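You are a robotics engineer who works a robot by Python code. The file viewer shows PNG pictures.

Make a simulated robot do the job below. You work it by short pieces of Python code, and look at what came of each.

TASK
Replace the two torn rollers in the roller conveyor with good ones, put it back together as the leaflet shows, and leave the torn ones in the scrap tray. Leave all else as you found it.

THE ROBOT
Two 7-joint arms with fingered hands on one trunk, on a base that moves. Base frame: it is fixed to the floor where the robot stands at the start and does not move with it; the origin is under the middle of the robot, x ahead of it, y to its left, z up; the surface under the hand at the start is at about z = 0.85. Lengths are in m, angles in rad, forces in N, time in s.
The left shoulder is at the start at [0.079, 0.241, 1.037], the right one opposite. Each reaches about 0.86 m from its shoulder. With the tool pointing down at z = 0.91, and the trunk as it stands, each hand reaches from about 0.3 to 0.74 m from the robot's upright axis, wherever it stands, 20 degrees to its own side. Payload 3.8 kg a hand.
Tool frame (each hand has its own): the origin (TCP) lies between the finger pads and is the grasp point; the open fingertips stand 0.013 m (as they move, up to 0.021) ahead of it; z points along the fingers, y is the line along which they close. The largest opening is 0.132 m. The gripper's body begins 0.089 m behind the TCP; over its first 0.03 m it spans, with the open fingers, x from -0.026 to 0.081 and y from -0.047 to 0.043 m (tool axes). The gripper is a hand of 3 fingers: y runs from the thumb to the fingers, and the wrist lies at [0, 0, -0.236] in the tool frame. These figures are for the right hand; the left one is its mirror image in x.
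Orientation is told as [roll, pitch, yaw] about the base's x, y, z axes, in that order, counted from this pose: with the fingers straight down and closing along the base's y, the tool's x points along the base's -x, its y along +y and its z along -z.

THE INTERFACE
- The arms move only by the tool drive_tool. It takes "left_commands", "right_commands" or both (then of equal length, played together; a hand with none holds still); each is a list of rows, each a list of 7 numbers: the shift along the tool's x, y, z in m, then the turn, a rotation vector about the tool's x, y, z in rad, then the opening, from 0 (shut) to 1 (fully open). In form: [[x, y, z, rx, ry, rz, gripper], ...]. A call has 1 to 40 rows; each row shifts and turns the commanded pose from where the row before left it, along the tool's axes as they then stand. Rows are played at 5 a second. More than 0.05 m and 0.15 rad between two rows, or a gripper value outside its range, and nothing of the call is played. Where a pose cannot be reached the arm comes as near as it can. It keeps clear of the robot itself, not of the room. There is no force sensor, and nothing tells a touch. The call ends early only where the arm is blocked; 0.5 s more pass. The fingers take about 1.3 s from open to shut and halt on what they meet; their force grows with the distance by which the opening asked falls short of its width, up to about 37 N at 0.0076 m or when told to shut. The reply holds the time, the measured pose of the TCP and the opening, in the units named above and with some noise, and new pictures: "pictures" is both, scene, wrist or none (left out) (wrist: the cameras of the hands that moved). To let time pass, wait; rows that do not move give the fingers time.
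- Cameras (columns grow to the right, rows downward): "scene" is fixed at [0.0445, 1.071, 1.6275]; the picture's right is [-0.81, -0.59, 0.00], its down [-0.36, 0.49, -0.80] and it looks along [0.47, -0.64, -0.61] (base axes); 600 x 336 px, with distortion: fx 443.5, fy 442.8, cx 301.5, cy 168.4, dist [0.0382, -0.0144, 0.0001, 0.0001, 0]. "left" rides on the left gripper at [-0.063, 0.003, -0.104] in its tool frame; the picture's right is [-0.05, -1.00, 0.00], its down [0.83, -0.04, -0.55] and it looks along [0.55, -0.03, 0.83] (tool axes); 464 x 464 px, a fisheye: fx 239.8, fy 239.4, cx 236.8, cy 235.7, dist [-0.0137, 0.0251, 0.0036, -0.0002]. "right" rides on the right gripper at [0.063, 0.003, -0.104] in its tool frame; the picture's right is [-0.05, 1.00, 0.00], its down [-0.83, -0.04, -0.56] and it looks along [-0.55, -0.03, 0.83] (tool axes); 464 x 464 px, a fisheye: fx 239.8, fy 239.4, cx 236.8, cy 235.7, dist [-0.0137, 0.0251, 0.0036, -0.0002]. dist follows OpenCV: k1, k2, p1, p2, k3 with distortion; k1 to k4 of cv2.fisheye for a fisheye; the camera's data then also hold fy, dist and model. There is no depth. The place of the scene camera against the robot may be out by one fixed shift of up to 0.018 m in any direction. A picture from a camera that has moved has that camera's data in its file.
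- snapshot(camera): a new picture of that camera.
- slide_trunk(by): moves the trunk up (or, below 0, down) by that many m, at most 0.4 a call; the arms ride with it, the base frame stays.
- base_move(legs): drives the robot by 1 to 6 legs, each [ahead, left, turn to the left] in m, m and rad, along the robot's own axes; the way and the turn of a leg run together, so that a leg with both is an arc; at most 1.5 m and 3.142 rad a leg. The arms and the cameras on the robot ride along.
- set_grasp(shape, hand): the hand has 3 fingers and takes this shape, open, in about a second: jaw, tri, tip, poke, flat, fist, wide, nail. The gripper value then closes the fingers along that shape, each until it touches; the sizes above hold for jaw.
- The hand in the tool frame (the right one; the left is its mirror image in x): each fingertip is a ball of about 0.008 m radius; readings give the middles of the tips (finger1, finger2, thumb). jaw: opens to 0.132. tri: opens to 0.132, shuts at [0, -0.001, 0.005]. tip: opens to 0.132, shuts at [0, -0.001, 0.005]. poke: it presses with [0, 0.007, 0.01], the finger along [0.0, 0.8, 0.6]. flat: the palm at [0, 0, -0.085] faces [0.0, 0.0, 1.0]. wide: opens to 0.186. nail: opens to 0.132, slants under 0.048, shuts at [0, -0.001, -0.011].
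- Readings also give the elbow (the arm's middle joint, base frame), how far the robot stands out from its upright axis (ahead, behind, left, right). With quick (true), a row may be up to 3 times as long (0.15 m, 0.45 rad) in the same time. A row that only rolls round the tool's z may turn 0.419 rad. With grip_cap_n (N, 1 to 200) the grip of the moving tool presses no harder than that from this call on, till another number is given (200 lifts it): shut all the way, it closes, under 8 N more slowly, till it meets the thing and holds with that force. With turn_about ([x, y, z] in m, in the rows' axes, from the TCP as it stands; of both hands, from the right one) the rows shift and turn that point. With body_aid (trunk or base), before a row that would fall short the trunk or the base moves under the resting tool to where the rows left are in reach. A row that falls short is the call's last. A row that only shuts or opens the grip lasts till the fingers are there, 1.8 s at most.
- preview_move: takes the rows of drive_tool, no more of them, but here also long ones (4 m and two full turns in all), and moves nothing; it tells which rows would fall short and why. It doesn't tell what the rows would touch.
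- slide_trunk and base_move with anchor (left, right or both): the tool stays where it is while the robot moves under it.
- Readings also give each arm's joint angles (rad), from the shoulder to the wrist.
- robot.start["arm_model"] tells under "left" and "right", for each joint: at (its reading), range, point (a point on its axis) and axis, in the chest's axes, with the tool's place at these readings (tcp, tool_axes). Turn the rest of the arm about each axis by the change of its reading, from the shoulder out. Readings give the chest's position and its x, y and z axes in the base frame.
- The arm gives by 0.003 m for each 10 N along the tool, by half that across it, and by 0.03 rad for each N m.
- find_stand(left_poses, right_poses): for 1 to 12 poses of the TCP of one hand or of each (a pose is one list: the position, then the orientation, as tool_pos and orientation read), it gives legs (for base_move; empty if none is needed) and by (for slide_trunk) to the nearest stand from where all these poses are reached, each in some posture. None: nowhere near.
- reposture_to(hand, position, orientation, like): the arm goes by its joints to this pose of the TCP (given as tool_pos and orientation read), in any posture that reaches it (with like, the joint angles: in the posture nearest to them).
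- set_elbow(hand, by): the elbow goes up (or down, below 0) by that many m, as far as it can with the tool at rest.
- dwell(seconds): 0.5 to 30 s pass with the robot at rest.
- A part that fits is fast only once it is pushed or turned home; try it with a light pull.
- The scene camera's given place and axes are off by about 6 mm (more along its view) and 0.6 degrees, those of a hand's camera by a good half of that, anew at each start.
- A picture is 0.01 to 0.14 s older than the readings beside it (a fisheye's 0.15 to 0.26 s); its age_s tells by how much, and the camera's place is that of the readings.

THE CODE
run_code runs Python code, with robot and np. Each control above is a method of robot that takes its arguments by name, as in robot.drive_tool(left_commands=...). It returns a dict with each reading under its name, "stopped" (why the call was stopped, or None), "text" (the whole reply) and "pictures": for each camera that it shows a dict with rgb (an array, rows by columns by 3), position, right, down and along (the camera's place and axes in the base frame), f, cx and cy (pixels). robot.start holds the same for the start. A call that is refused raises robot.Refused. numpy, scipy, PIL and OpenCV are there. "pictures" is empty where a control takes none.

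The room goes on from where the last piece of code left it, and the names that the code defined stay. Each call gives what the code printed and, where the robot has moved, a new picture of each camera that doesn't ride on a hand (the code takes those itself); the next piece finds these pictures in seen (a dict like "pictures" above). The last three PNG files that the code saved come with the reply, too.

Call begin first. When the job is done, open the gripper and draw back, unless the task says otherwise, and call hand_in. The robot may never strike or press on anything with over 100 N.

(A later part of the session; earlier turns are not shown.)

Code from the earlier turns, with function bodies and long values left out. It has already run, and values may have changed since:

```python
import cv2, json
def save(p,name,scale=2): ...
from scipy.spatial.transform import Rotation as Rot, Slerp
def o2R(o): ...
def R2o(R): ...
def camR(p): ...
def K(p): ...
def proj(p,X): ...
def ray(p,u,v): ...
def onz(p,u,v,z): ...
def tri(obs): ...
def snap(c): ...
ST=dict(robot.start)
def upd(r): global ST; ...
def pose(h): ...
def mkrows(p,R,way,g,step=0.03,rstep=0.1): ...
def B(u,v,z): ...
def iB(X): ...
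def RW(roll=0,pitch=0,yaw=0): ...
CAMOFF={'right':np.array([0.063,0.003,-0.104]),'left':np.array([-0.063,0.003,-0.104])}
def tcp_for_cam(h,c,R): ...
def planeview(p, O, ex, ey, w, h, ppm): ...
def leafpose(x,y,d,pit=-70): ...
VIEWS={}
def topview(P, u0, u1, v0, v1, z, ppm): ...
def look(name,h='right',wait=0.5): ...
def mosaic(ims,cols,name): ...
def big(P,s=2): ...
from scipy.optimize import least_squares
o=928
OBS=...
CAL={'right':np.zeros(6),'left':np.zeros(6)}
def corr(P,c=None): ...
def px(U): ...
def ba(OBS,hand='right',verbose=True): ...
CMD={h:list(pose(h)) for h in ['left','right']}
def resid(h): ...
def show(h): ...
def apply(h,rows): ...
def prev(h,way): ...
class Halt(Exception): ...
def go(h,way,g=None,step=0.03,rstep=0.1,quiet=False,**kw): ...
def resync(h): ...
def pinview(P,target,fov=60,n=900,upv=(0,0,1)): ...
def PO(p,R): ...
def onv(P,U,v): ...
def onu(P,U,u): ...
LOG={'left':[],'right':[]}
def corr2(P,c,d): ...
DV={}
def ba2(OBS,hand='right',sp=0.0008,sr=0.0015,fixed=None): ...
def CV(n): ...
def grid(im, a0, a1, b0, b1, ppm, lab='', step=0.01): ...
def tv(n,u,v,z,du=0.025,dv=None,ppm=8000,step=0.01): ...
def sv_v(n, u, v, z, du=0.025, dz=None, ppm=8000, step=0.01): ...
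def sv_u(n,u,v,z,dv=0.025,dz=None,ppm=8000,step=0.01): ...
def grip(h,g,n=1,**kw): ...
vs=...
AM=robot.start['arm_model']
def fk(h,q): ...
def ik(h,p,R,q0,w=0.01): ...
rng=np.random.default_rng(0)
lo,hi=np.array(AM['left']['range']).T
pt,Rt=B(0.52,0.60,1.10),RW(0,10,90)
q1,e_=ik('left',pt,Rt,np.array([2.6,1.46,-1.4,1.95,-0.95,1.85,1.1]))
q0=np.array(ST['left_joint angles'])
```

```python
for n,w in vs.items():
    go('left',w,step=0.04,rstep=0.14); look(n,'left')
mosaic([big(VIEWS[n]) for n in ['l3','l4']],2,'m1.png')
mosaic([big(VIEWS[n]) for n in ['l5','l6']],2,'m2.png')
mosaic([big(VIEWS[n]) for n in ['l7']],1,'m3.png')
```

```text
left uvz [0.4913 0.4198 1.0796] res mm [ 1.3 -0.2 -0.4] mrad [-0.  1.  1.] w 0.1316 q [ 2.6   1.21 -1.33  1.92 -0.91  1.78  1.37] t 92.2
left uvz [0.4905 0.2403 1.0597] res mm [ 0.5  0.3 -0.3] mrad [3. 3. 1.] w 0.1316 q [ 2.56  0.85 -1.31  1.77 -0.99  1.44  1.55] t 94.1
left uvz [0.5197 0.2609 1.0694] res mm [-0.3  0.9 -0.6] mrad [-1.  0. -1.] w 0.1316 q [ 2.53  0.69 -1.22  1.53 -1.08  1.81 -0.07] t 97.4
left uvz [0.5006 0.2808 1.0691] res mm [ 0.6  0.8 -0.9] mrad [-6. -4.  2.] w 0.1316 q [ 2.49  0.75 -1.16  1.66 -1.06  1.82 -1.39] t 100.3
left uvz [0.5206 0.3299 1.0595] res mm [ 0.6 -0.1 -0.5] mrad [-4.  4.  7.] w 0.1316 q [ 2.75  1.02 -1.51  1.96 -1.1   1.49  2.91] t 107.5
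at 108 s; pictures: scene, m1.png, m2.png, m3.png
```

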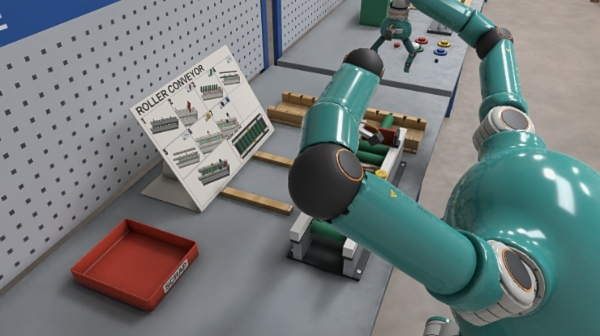

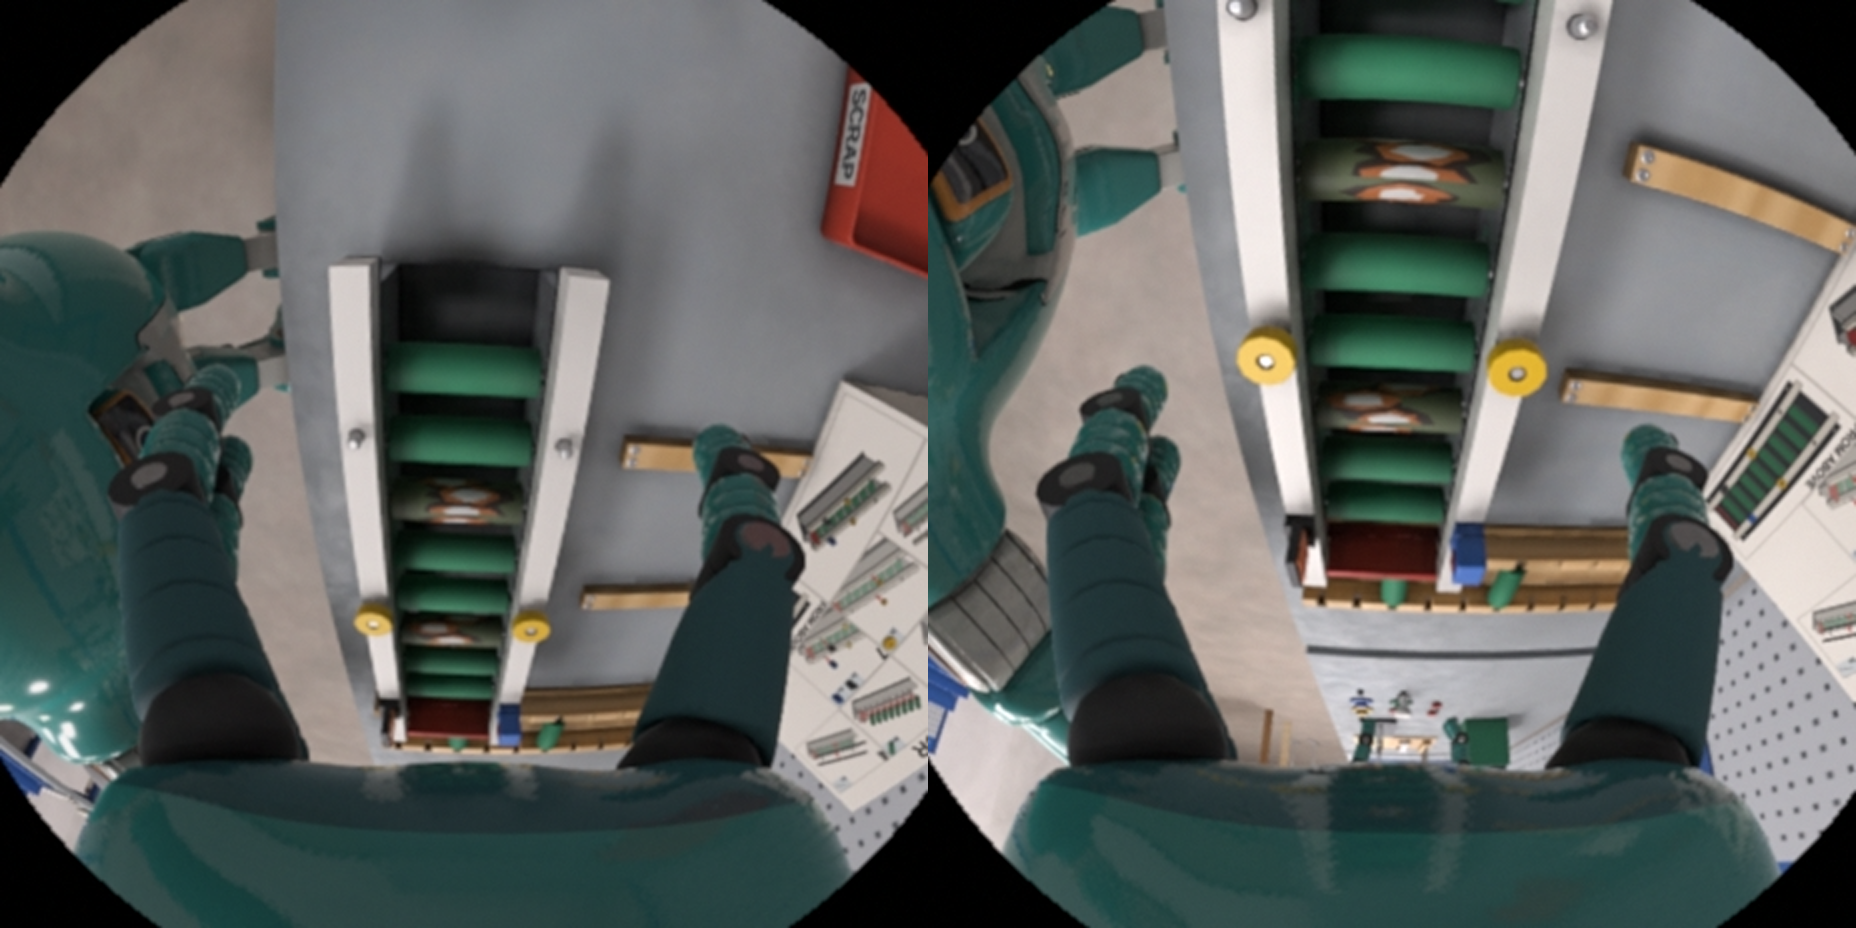

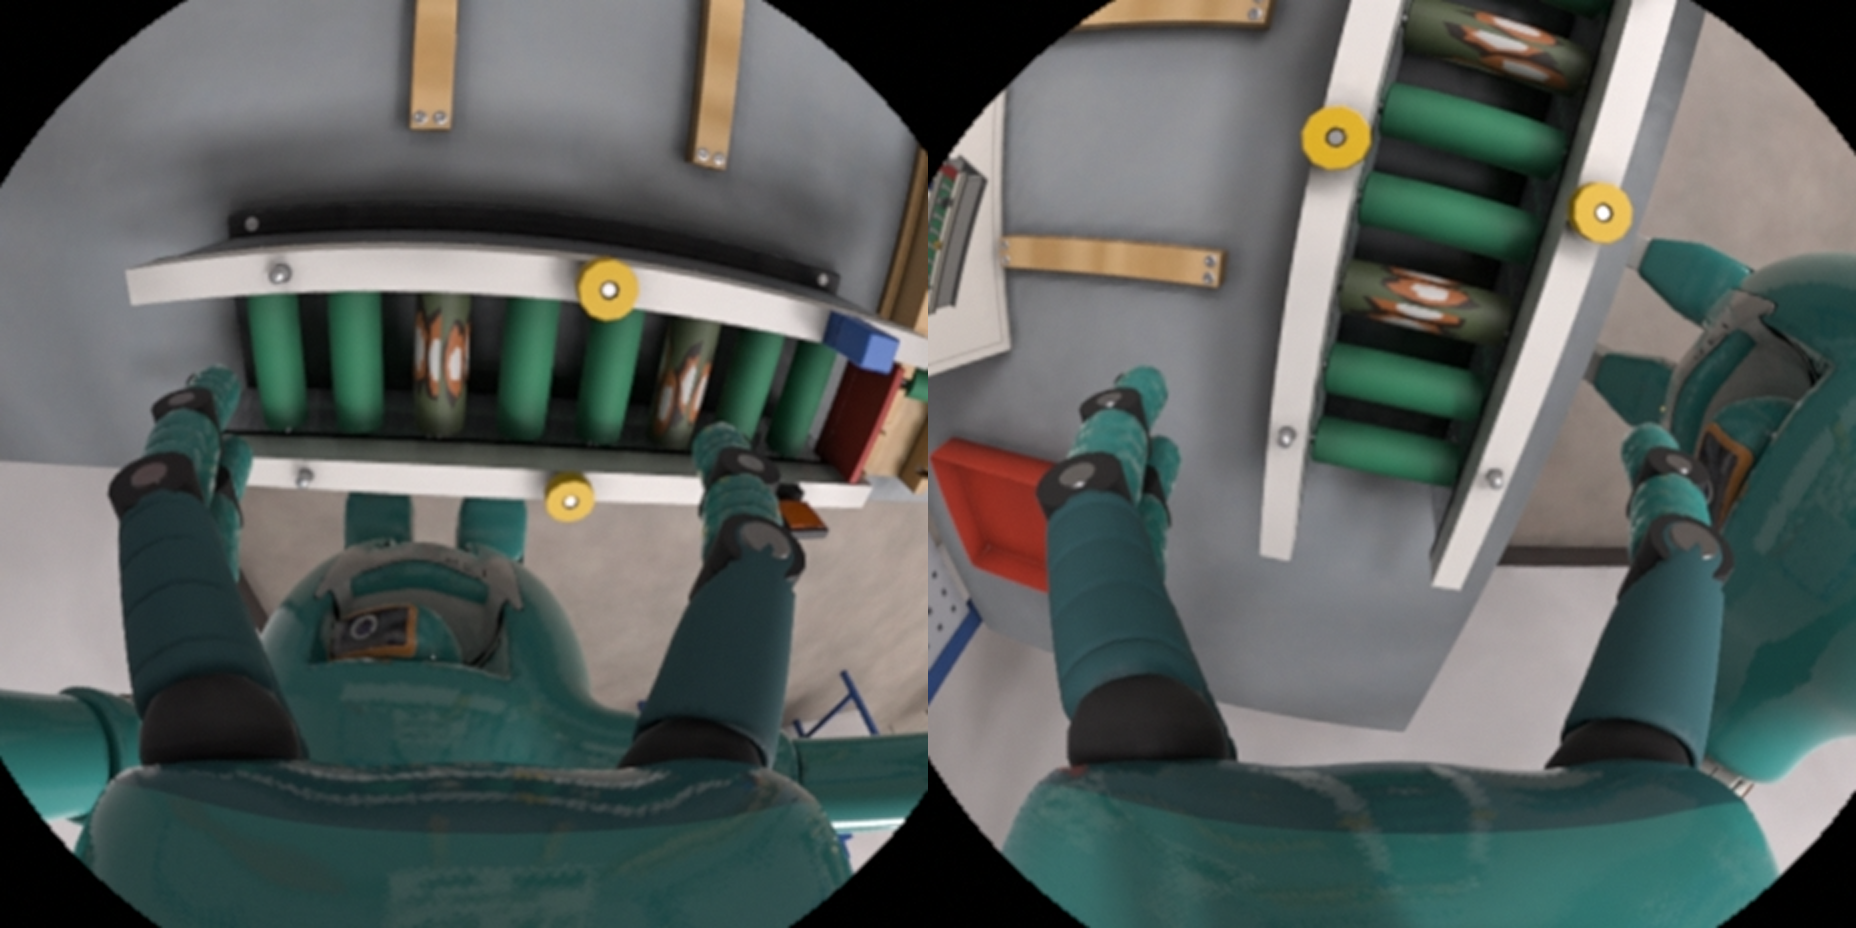

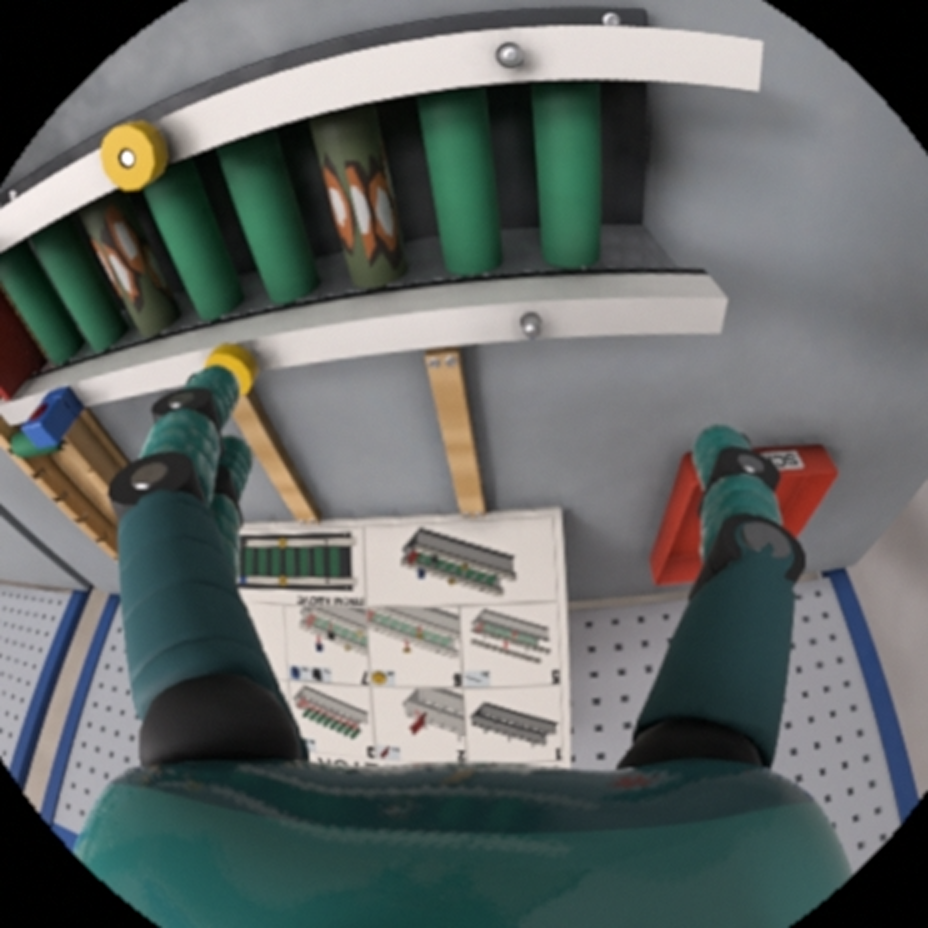

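```python
OBS.update({
'l2':dict(NLo=(303,540),NLi=(348,543),FLi=(578,550),FLo=(621,548),SL=(326,368)),
'l3':dict(NLo=(329,265),NLi=(369,265),FLi=(570,277),FLo=(609,280),KN=(373,625),KF=(531,630),BLb=(634,449),BLa=(633,461)),
'l4':dict(KN=(1266-o,361),KF=(1517-o,373),BLb=(1647-o,159),BLa=(1644-o,175),BRb=(1574-o,385),BRa=(1572-o,397)),
'l5':dict(KF=(609,289),KN=(570,501),FLo=(125,271),FLi=(133,306),BLb=(420,117),BLa=(440,117),BRb=(704,155),BRa=(720,159),NRo=(863,507),NRi=(871,487)),
'l6':dict(KF=(1336-o,137),KN=(1603-o,213),BLa=(1209-o,263),BLb=(1208-o,278),FLo=(1260-o,556),FLi=(1290-o,560),NLi=(1433-o,586),NLo=(1460-o,589)),
'l7':dict(KN=(127,158),NLo=(764,41),NLi=(760,91),FLi=(727,297),FLo=(722,332),SL=(611,20),BLa=(435,362),BLb=(450,360))})
def ba3(OBS,sp=0.0007,sr=0.0015):
    names=sorted({k for v in OBS.values() for k in v}); vs=list(OBS); nv=len(vs)
    X0=[tri([(VIEWS[v],*px(OBS[v][n])) for v in OBS if n in OBS[v]])[0] for n in names]
    def res(x,raw=False):
        out=[]; D=x[12:12+6*nv].reshape(-1,6); X=x[12+6*nv:].reshape(-1,3)
        for v,d in zip(vs,D):
            Q=corr2(VIEWS[v],x[:6] if VIEWS[v]['hand']=='right' else x[6:12],d); ks=list(OBS[v])
            out+=list((proj(Q,X[[names.index(k) for k in ks]])-np.array([px(OBS[v][k]) for k in ks])).ravel()/0.45)
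        if raw: return np.array(out)*0.45
        return np.r_[out,x[:3]/0.003,x[3:6]/0.006,x[6:9]/0.003,x[9:12]/0.006,(D[:,:3]/sp).ravel(),(D[:,3:]/sr).ravel()]
    x0=np.r_[np.zeros(12+6*nv),np.ravel(X0)]
    s=least_squares(res,x0,x_scale=0.001)
    print('rms',np.sqrt(np.mean(res(s.x,True)**2)))
    C=np.linalg.inv(s.jac.T@s.jac)
    print('cal',s.x[:12],'\nsd',np.sqrt(np.diag(C))[:12])
    D=s.x[12:12+6*nv].reshape(-1,6)
    for v,d in zip(vs,D):
        DV[v]=d; P=VIEWS[v]; print(v,np.round(d*1000,1),' tool-cam',np.round((P['tcp']+P['R']@CAMOFF[P['hand']]-P['position'])*1000,1))
    PT={n:iB(X) for n,X in zip(names,s.x[12+6*nv:].reshape(-1,3))}
    for n in names: print(n,PT[n])
    return s.x[:6],s.x[6:12],PT
CAL['right'],CAL['left'],PT=ba3(OBS)
mosaic([sv_v('l2',0.487,0.447,0.945,0.08,0.03,10000),sv_v('l2',0.487,0.421,0.87,0.08,0.03,10000)],1,'m1.png')
mosaic([sv_v('b3',0.487,-0.019,0.87,0.10,0.03,8000),sv_v('l2',0.65,0.302,0.86,0.05,0.03,8000)],1,'m2.png')
for h in LOG: print(h,np.mean(LOG[h],0)[3:],np.std(LOG[h],0)[3:])
```

```text
rms 0.4046352409644768
cal [ 0.0019 -0.0018 -0.0008 -0.0047 -0.0011  0.0076 -0.0013  0.0006 -0.0047 -0.0054  0.0045  0.0009] 
sd [0.0004 0.0003 0.0009 0.0011 0.0012 0.0012 0.0005 0.0005 0.0009 0.0016 0.0017 0.0014]
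a1 [ 1.1  0.4 -0.3  0.9 -3.3  0.1]  tool-cam [0.7 1.  0.2]
a2 [ 0.5  0.4  0.1 -0.8 -0.2  0.7]  tool-cam [ 0.5  0.3 -1.4]
a3 [ 0.3 -0.1 -0.4  0.2  0.  -0.7]  tool-cam [ 0.7  1.7 -1. ]
a4 [ 0.2 -0.1  0.9 -0.8  0.2  1.4]  tool-cam [ 0.2 -0.1 -0.8]
a5 [ 0.2  0.1 -0.3  0.2 -0.2  0.3]  tool-cam [2.4 0.1 0.6]
a6 [-0.4  0.5  1.2  0.7 -0.3 -3.3]  tool-cam [-0.5  0.6  1.6]
a7 [-0.   0.2  0.3 -1.  -0.  -0.7]  tool-cam [-0.2  0.4  0.7]
b1 [ 0.  -0.9  0.2  0.1  1.   0.3]  tool-cam [-0.8 -0.4  0.7]
b2 [ 0.2 -0.  -1.3  0.2  1.   0.1]  tool-cam [ 0.3  0.5 -1.5]
b3 [-0.3 -0.7 -0.2 -1.1 -0.4  0.8]  tool-cam [ 0.8 -2.  -0.8]
r1 [-0.4  0.8  0.   0.7  0.3  0.2]  tool-cam [ 2.3 -1.2  0.5]
l2 [ 0.1  0.8  1.  -0.6 -1.3  0.5]  tool-cam [1.1 0.2 0.7]
l3 [-0.5 -0.2  0.  -0.4  0.1  1.5]  tool-cam [-1.2  1.1 -0.6]
l4 [-0.6  0.1 -0.2 -0.3  1.4  1.1]  tool-cam [-1.1  1.4 -0.2]
l5 [-0.2 -0.9 -0.4  1.   0.2 -0.3]  tool-cam [-1.3 -0.1 -0. ]
l6 [-0.  -0.3 -0.9 -1.3  0.9 -1.2]  tool-cam [ 0.4  0.2 -1.2]
l7 [-0.1 -0.3  0.4  0.2  0.  -0.9]  tool-cam [0.  0.7 0.7]
BLa [0.6296 0.2856 0.8663]
BLb [0.6291 0.2966 0.8666]
BRa [0.6294 0.1056 0.8667]
BRb [0.6289 0.1173 0.8668]
FLi [0.5352 0.4446 0.9587]
FLo [0.555  0.4458 0.9587]
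FRi [ 0.535  -0.0428  0.9586]
FRo [ 0.5547 -0.0431  0.9589]
KF [0.5453 0.2012 0.9726]
KN [0.4294 0.2011 0.9728]
NLi [0.4394 0.4457 0.9593]
NLo [0.4198 0.4456 0.959 ]
NRi [ 0.4394 -0.0428  0.9585]
NRo [ 0.4197 -0.043   0.9583]
SL [0.4098 0.411  0.8604]
SR [ 0.4106 -0.0084  0.862 ]
left [ 0.0005  0.0004 -0.0005 -0.0018  0.0007  0.0021] [0.0005 0.0004 0.0002 0.0032 0.0027 0.0026]
right [-0.001   0.0007  0.0005 -0.0001 -0.0007  0.0005] [0.0009 0.0011 0.0006 0.0032 0.0022 0.004 ]
at 108 s; pictures: m1.png, m2.png
```

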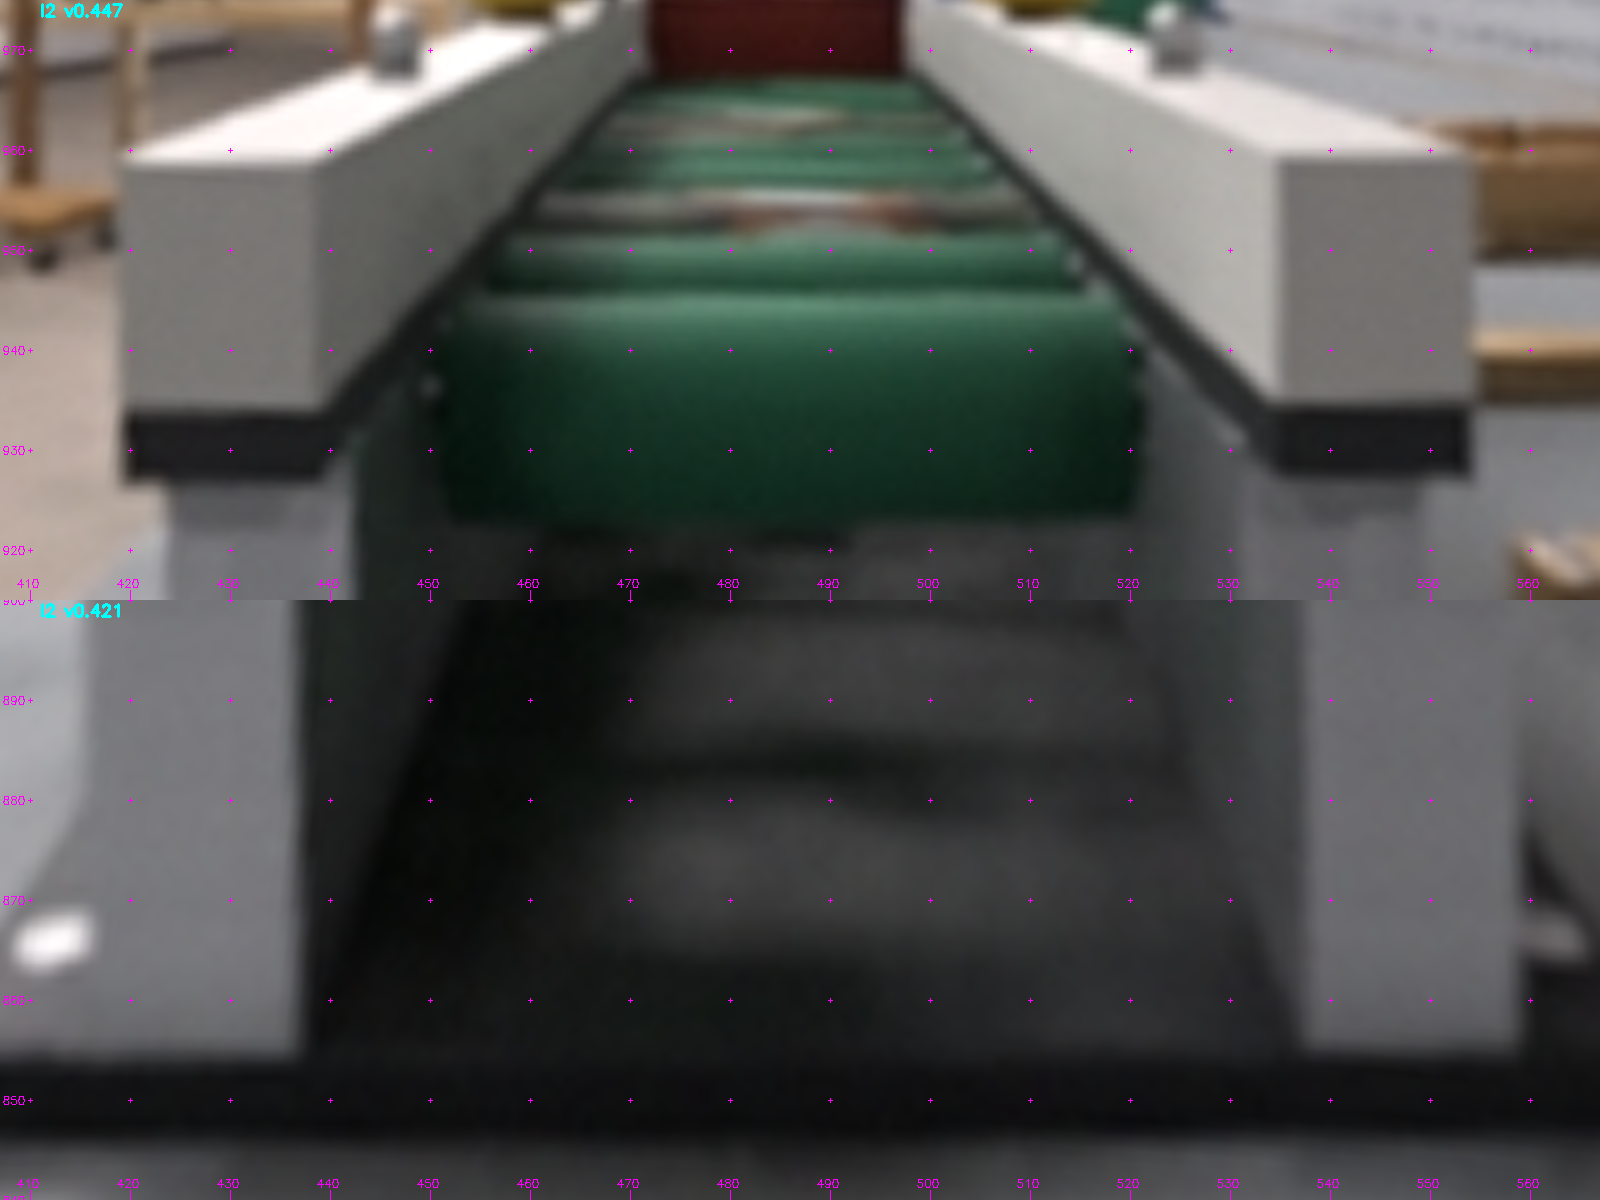

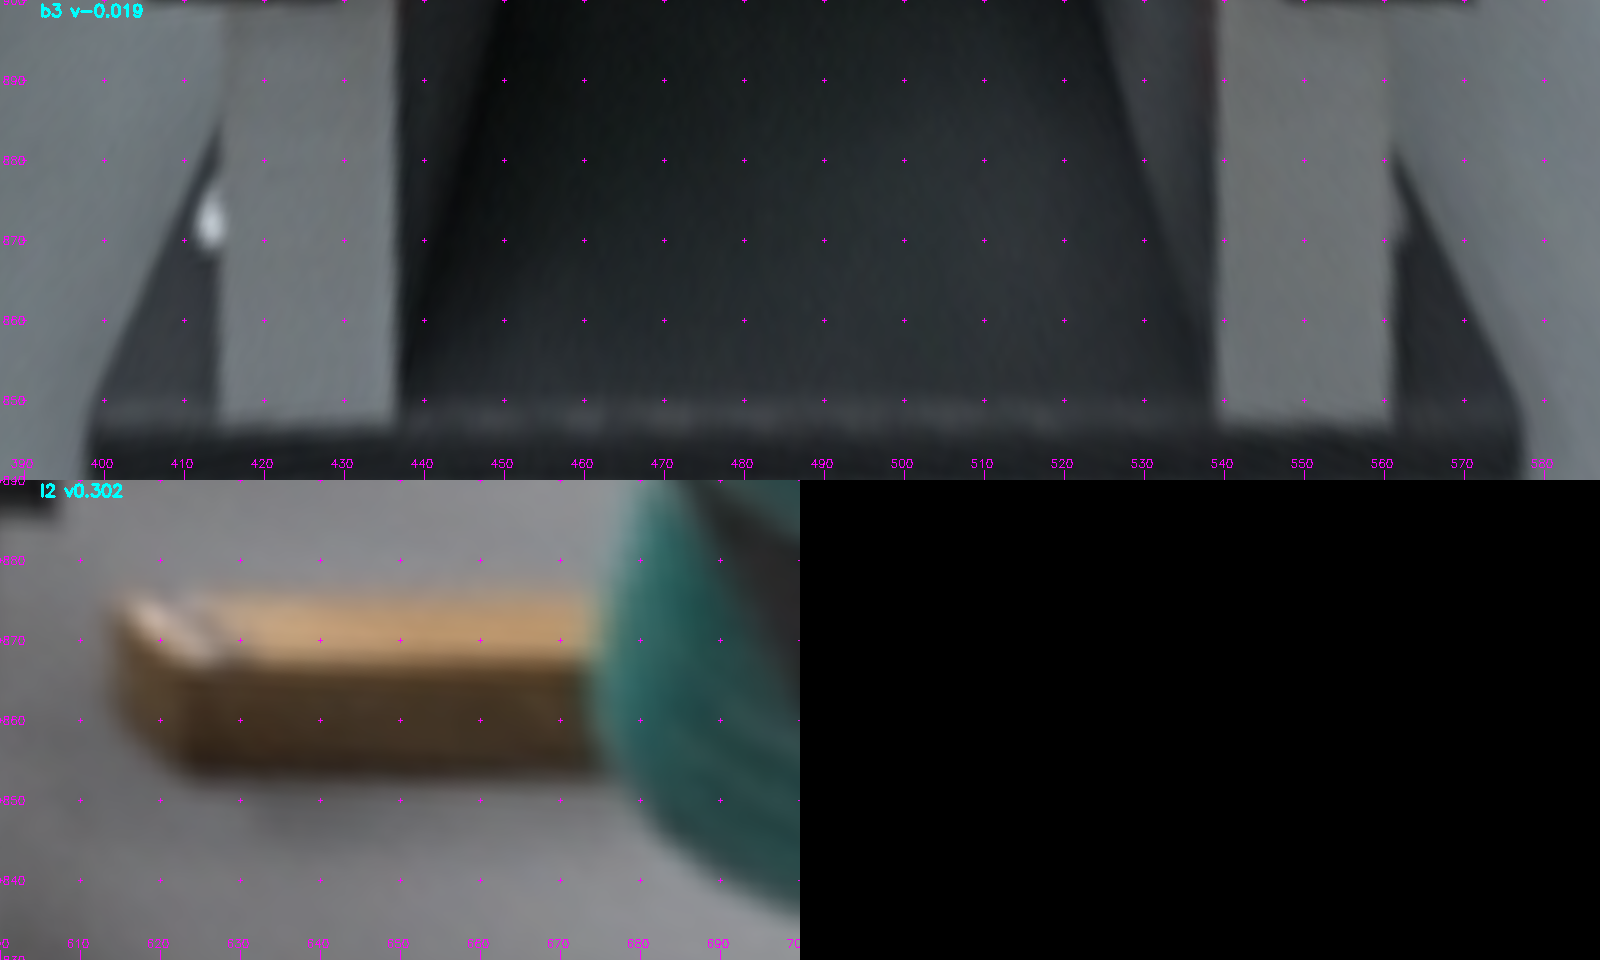

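```python
MOUNT={}
for h in ['left','right']:
    Ps=[P for P in VIEWS.values() if P['hand']==h]
    Rm=Rot.from_matrix([P['R'].T@camR(P) for P in Ps]).mean().as_matrix()
    t=np.mean([P['R'].T@(P['position']-P['tcp']) for P in Ps],0); print(h,t)
    t=0.5*(t+CAMOFF[h])
    MOUNT[h]=(t+CAL[h][:3],Rm@Rot.from_rotvec(CAL[h][3:]).as_matrix())
    m=np.mean(LOG[h],0); CMD[h][0]=CMD[h][0]+B(*m[3:6])*0.8; LOG[h]=[]
def look(name,h='right',wait=0.5):
    upd(robot.dwell(seconds=wait))
    r=robot.snapshot(camera=h); P=r['pictures'][h]
    P['tcp']=np.array(ST[h+'_tool_pos']); P['R']=o2R(ST[h+'_orientation']); P['hand']=h
    P['tips']=np.array(ST[h+'_fingertips']); P['cmd']=(CMD[h][0].copy(),CMD[h][1].copy())
    VIEWS[name]=P; return P
def withpose(P,p,R):
    Q=dict(P); t,Rm=MOUNT[P['hand']]; Q['position']=p+R@t; Q['right'],Q['down'],Q['along']=(R@Rm).T; return Q
def CV(n):
    if n.endswith('*'):   # camera placed by the commanded pose
        P=VIEWS[n[:-1]]; return withpose(P,*P['cmd'])
    P=VIEWS[n]; return corr2(P,CAL[P['hand']],DV.get(n,np.zeros(6)))
UN,UF,VC,VR,VL=0.4296,0.5450,0.2012,0.0512,0.3512
ZB=0.852
def at(h): return iB(CMD[h][0])
def mv(h,du=0,dv=0,dz=0,step=0.01,**kw): return go(h,[(CMD[h][0]+B(du,dv,dz),None)],step=step,**kw)
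def W(w): return float(np.clip(w/0.132,0,1))
go('left',[(B(0.50,0.45,1.08),RW(0,0,100)),(B(0.50,0.60,1.08),RW(0,10,90))],step=0.04,rstep=0.14)
Rm90=RW(0,0,-90); Rp90=RW(0,0,90)
go('right',[(B(0.53,-0.1,1.06),Rm90),(B(UF,VR,1.05),Rm90)],g=W(0.045),step=0.04)
go('right',[(B(UF,VR,1.015),Rm90)],step=0.015); look('s0')
save(VIEWS['s0'],'right.png')
mosaic([tv('s0*',UF,VR,0.994,0.04,ppm=10000)],1,'m1.png')
```

```text
left [-0.0629  0.0029 -0.1039]
right [ 0.0634  0.003  -0.104 ]
left uvz [0.4986 0.6014 1.0806] res mm [-1.4  1.4  0.6] mrad [-1. -2.  7.] w 0.1316 q [ 2.38  1.74 -1.21  1.89 -0.93  1.88  0.86] t 111.1
right uvz [0.5443 0.0502 1.0507] res mm [-0.7 -1.   0.7] mrad [-1. -1. -4.] w 0.045 q [ 2.46  1.47 -1.36  1.86  2.07 -1.84  1.  ] t 113.3
right uvz [0.5441 0.0511 1.0142] res mm [-0.9 -0.1 -0.8] mrad [-2. -3. -2.] w 0.045 q [ 2.39  1.49 -1.38  1.94  2.03 -1.76  1.02] t 114.3
at 115 s; pictures: scene, right.png, m1.png
```

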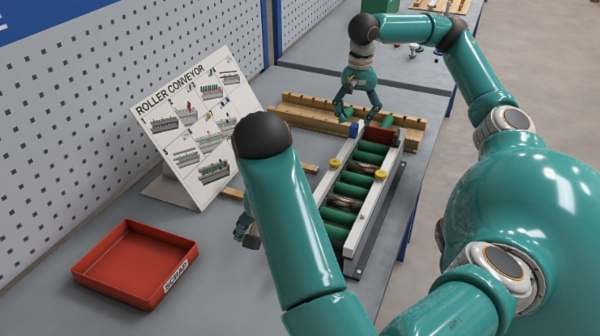

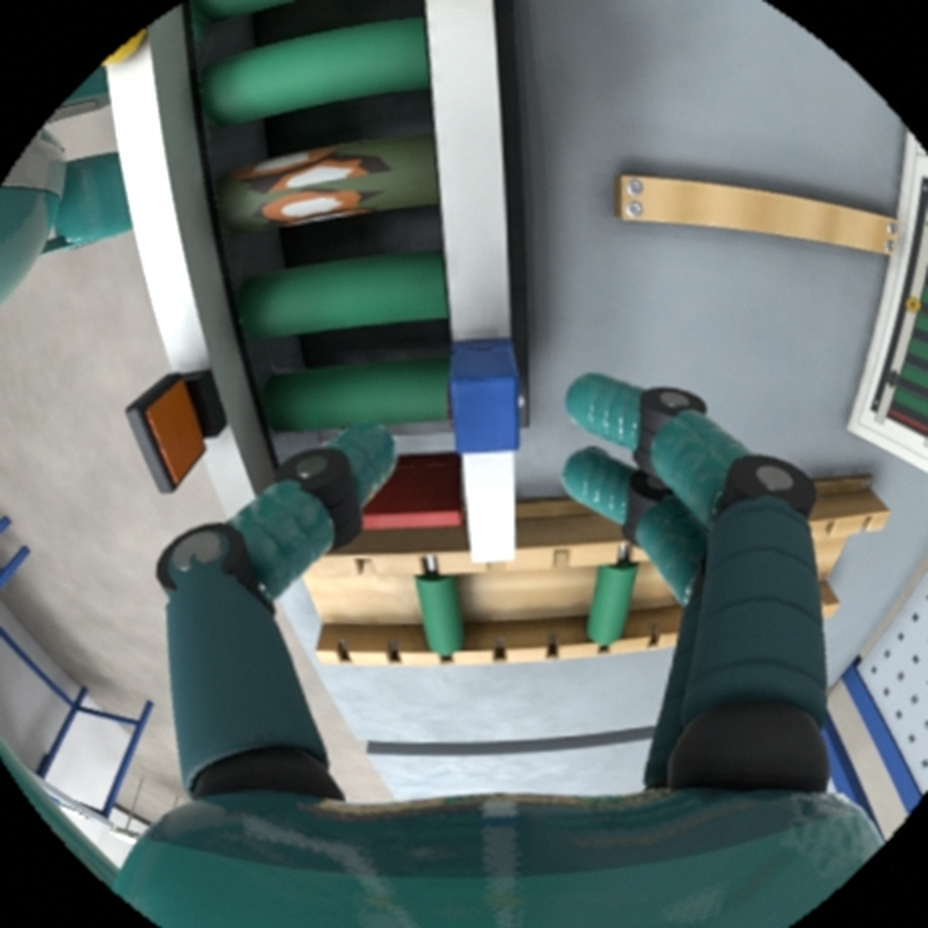

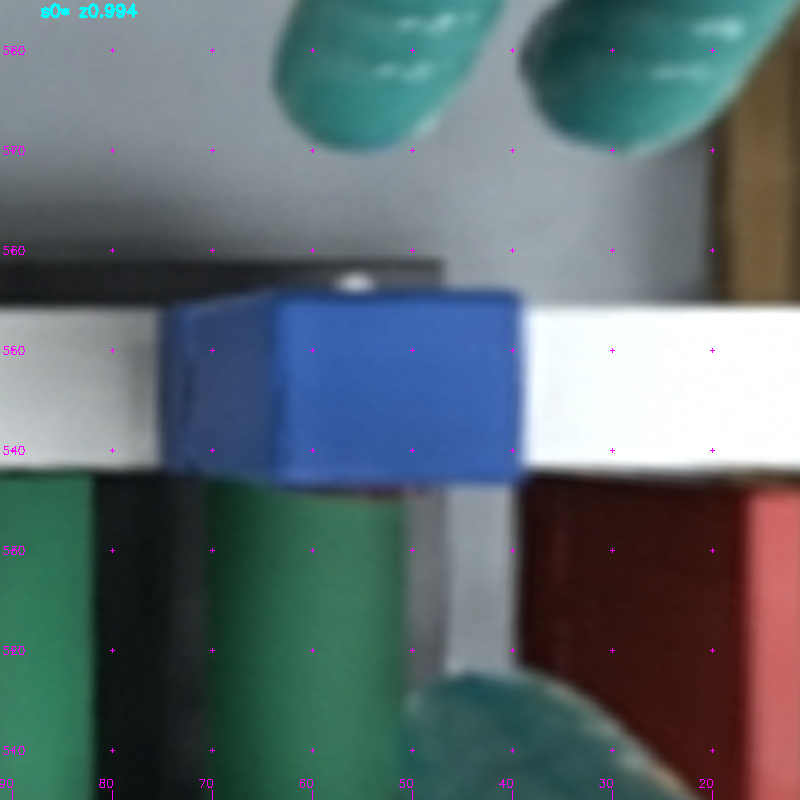

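```python
go('right',[(B(UF+0.0016,VR,0.9845),Rm90)],step=0.008); look('s1')
grip('right',0,grip_cap_n=12); look('s2')
mv('right',dz=0.004,step=0.002); look('s3')
def crop(n,s=4,box=(180,140,310,270)):
    im=VIEWS[n]['rgb'][box[1]:box[3],box[0]:box[2]]; im=cv2.resize(im,None,fx=s,fy=s,interpolation=cv2.INTER_CUBIC)
    cv2.putText(im,n,(5,18),0,0.6,(0,255,255),2); return im
mosaic([crop(n) for n in ['s1','s2','s3']],3,'m1.png')
mosaic([tv(n,UF,VR,0.994,0.03,ppm=8000) for n in ['s1*','s2*']],2,'m2.png')
```

```text
right uvz [0.5449 0.0527 0.9853] res mm [-1.7  1.5  0.8] mrad [-2. -2. -3.] w 0.045 q [ 2.36  1.51 -1.43  1.99  2.   -1.69  1.02] t 116.0
right g 0 w 0.0154 tips [[12.3, 15.6, 5.4], [-11.6, 16.3, 5.2], [0.1, -16.0, 3.8]]
right uvz [0.546  0.0512 0.9859] res mm [-0.6  0.  -2.6] mrad [-1.  0. -3.] w 0.0153 q [ 2.36  1.51 -1.42  1.99  2.   -1.69  1.02] t 119.8
at 120 s; pictures: scene, m1.png, m2.png
```

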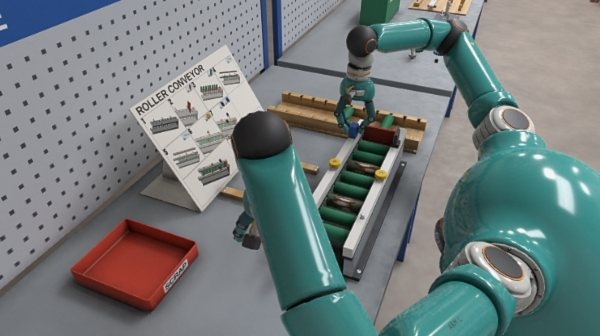

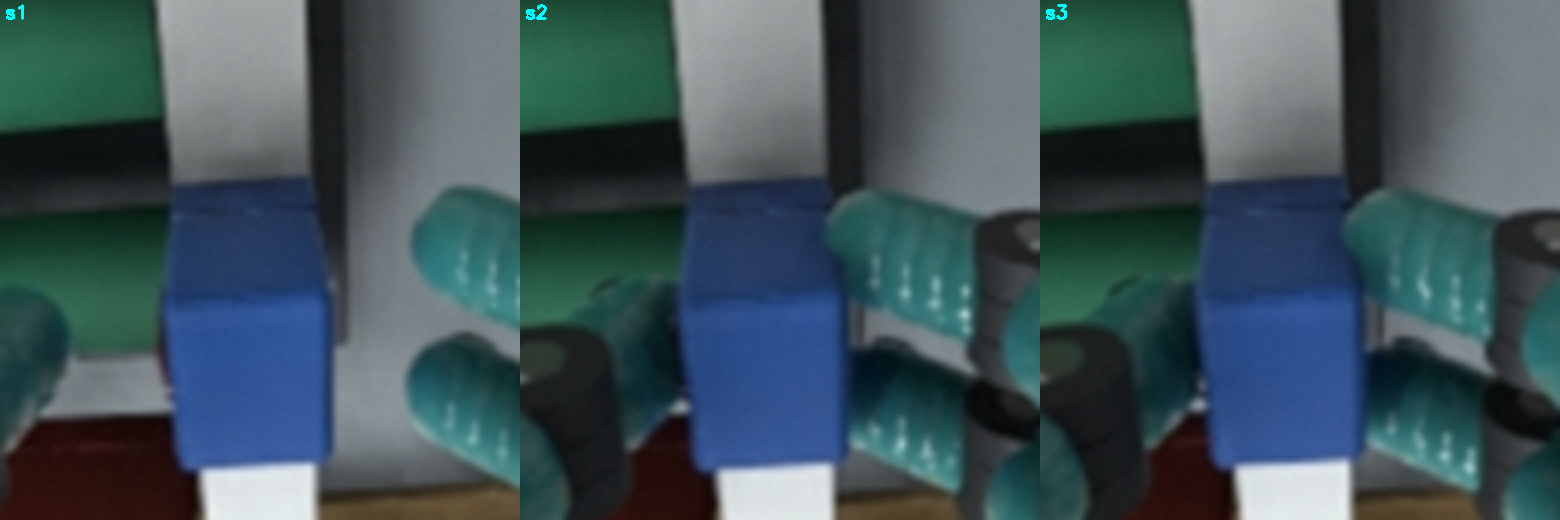

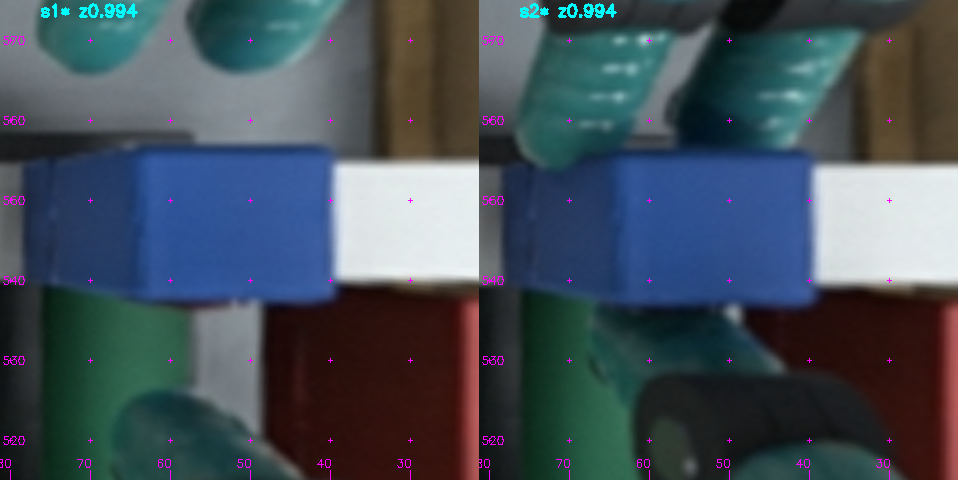

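```python
grip('right',0,grip_cap_n=25)
ims=[]
for i in range(4):
    mv('right',dz=0.002,step=0.002); look('s4'); ims.append(crop('s4',3))
    if resid('right')[0][2]<-0.007: break
mosaic(ims,4,'m1.png')
```

```text
right g 0 w 0.0156 tips [[12.3, 15.6, 5.4], [-11.6, 16.3, 5.2], [0.1, -14.9, 2.9]]
right uvz [0.5469 0.0517 0.9874] res mm [ 0.3  0.5 -3.1] mrad [-0. -4. -4.] w 0.0155 q [ 2.36  1.51 -1.42  1.99  2.   -1.69  1.02] t 122.2
right uvz [0.5456 0.0518 0.9908] res mm [-1.   0.6 -1.7] mrad [-2. -3. -3.] w 0.0155 q [ 2.37  1.51 -1.42  1.98  2.   -1.7   1.02] t 123.3
right uvz [0.5449 0.0512 0.9941] res mm [-1.7 -0.  -0.4] mrad [-2.  0. -0.] w 0.0155 q [ 2.37  1.5  -1.41  1.98  2.01 -1.71  1.02] t 125.1
right uvz [0.546  0.0505 0.996 ] res mm [-0.6 -0.7 -0.5] mrad [-2. -3. -1.] w 0.0155 q [ 2.37  1.5  -1.41  1.97  2.01 -1.71  1.02] t 126.3
at 127 s; pictures: scene, m1.png
```

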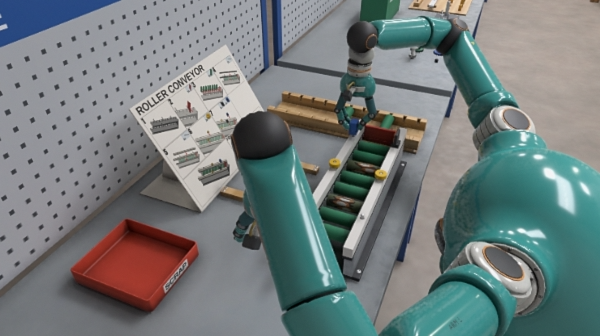

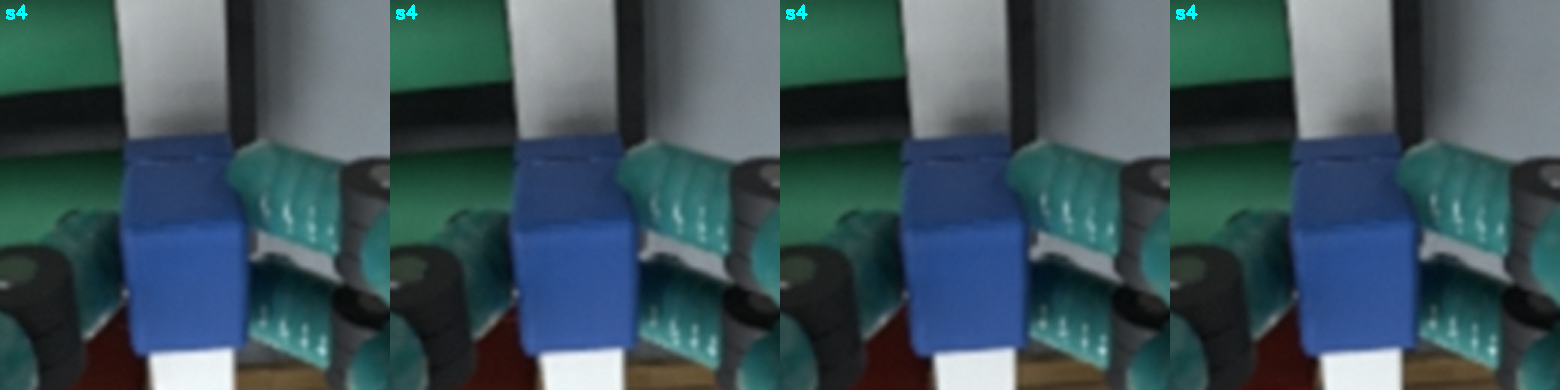

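```python
REC={}
REC['sensor']=dict(p=(UF+0.0016,VR,0.9845),R=Rm90)
look('sen_up12')
go('right',[(B(UF+0.0016,VR,1.0345),Rm90)],step=0.008); look('sen_up50')
save(VIEWS['sen_up50'],'right.png')
mosaic([crop(n) for n in ['s2','sen_up12','sen_up50']],3,'m1.png')
mosaic([tv('sen_up50*',UF,VR,0.994+0.05,0.03),tv('sen_up50*',UF,VR,0.9587,0.03),tv('sen_up50*',UF,VR,0.9687,0.03)],3,'m2.png')
```

```text
right uvz [0.5463 0.0522 1.0355] res mm [-0.3  1.   1. ] mrad [-0. -3. -3.] w 0.0156 q [ 2.43  1.48 -1.37  1.89  2.06 -1.81  1.  ] t 128.7
at 129 s; pictures: scene, right.png, m1.png, m2.png
```

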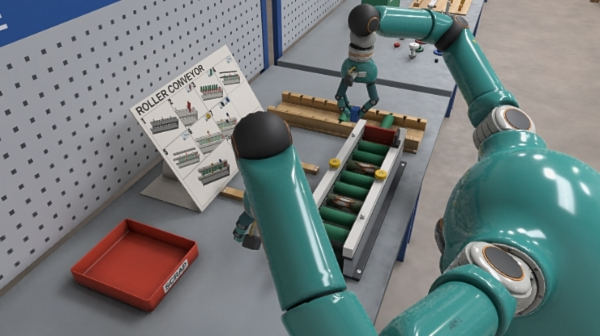

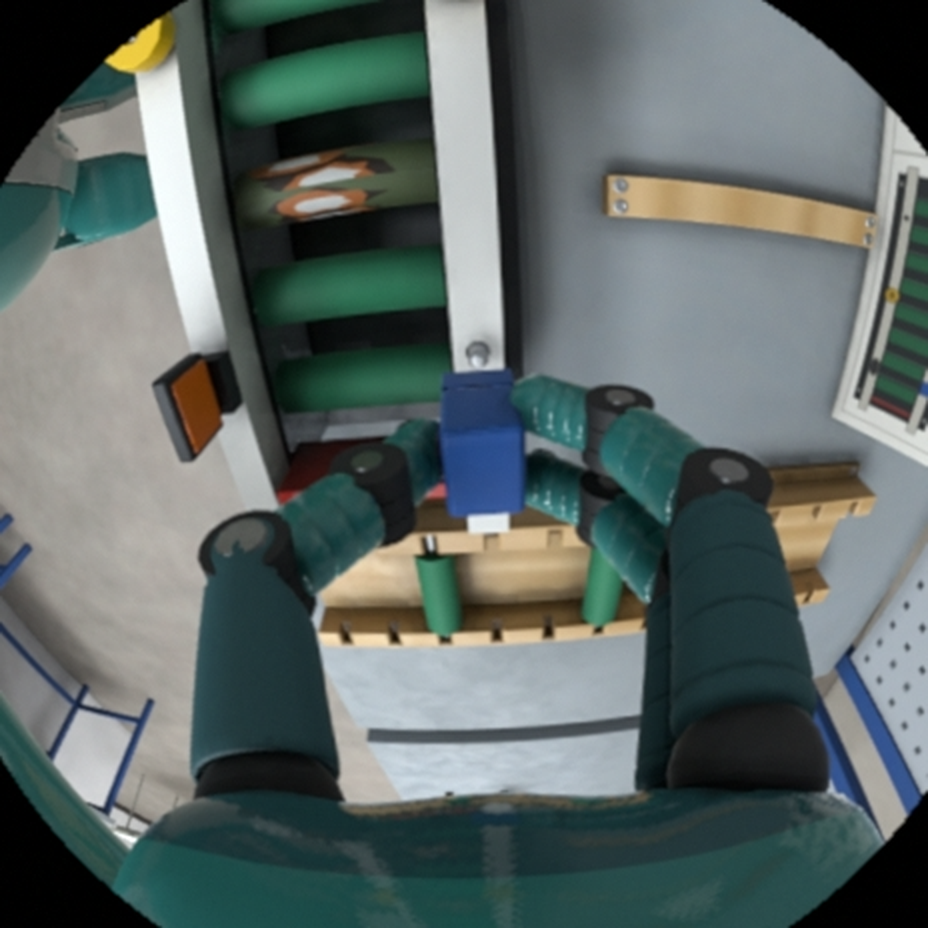

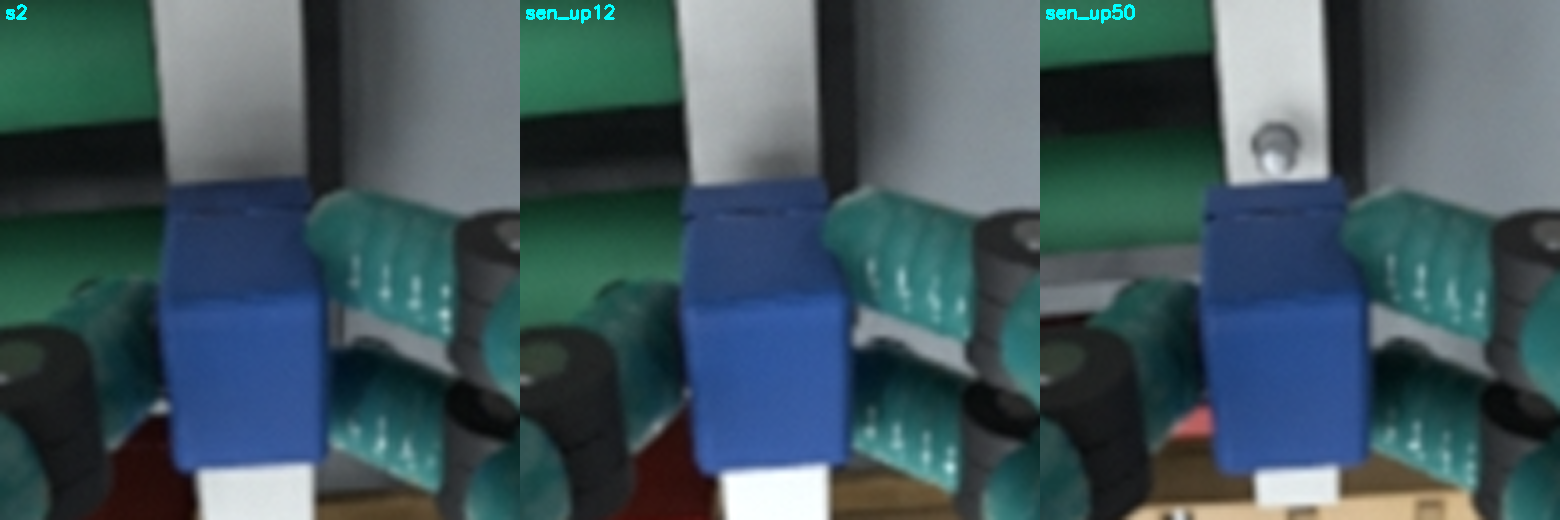

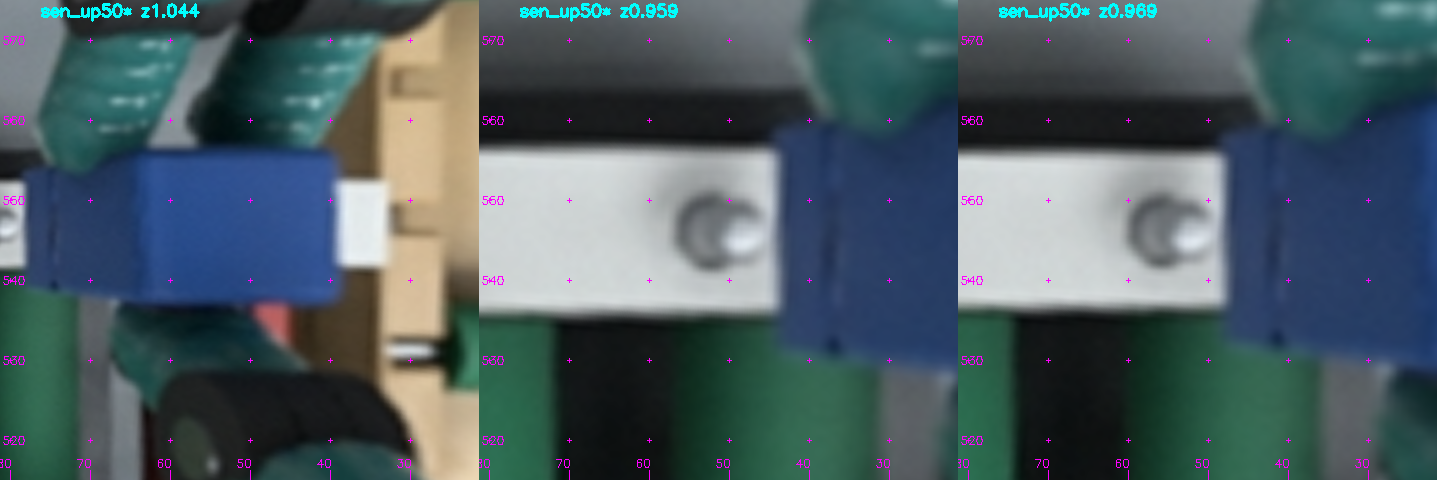

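```python
PARK={'sensor':(0.60,-0.30),'refl':(0.50,-0.30),'knobF':(0.53,-0.37),'knobN':(0.44,-0.37)}
u,v=PARK['sensor']
go('right',[(B(u,v,1.02),Rm90),(B(u,v,0.90),Rm90)],step=0.025)
go('right',[(B(u,v,0.882),Rm90)],step=0.006)
def lower(h,zs):
    out=[]
    for z in zs:
        p=at(h); go(h,[(B(p[0],p[1],z),None)],step=0.002,quiet=True); P=look('tmp',h)
        zc=(P['position']-CMD[h][1]@CAMOFF[h])[2]; zt=P['tcp'][2]
        print('cmd %.4f tool %+.1f cam %+.1f'%(z,(zt-z)*1000,(zc-z)*1000)); out.append(P)
        if (zt+zc)/2-z>0.0028: break
    return out
Ps=lower('right',[0.880,0.8785,0.877,0.8755,0.874])
save(Ps[-1],'right.png')
```

```text
right uvz [ 0.5977 -0.3005  0.9001] res mm [-2.3 -0.5  0.1] mrad [-1. -3. -3.] w 0.0156 q [ 1.97  1.75 -1.52  1.18  1.83 -1.57 -0.13] t 133.7
right uvz [ 0.5994 -0.2995  0.8817] res mm [-0.6  0.5 -0.3] mrad [-1. -3. -3.] w 0.0156 q [ 1.93  1.74 -1.52  1.19  1.85 -1.52 -0.13] t 134.8
cmd 0.8800 tool -0.6 cam +0.8
cmd 0.8785 tool -0.9 cam -1.7
cmd 0.8770 tool -1.0 cam -0.8
cmd 0.8755 tool +0.1 cam +0.3
cmd 0.8740 tool +1.8 cam +1.1
at 140 s; pictures: scene, right.png
```

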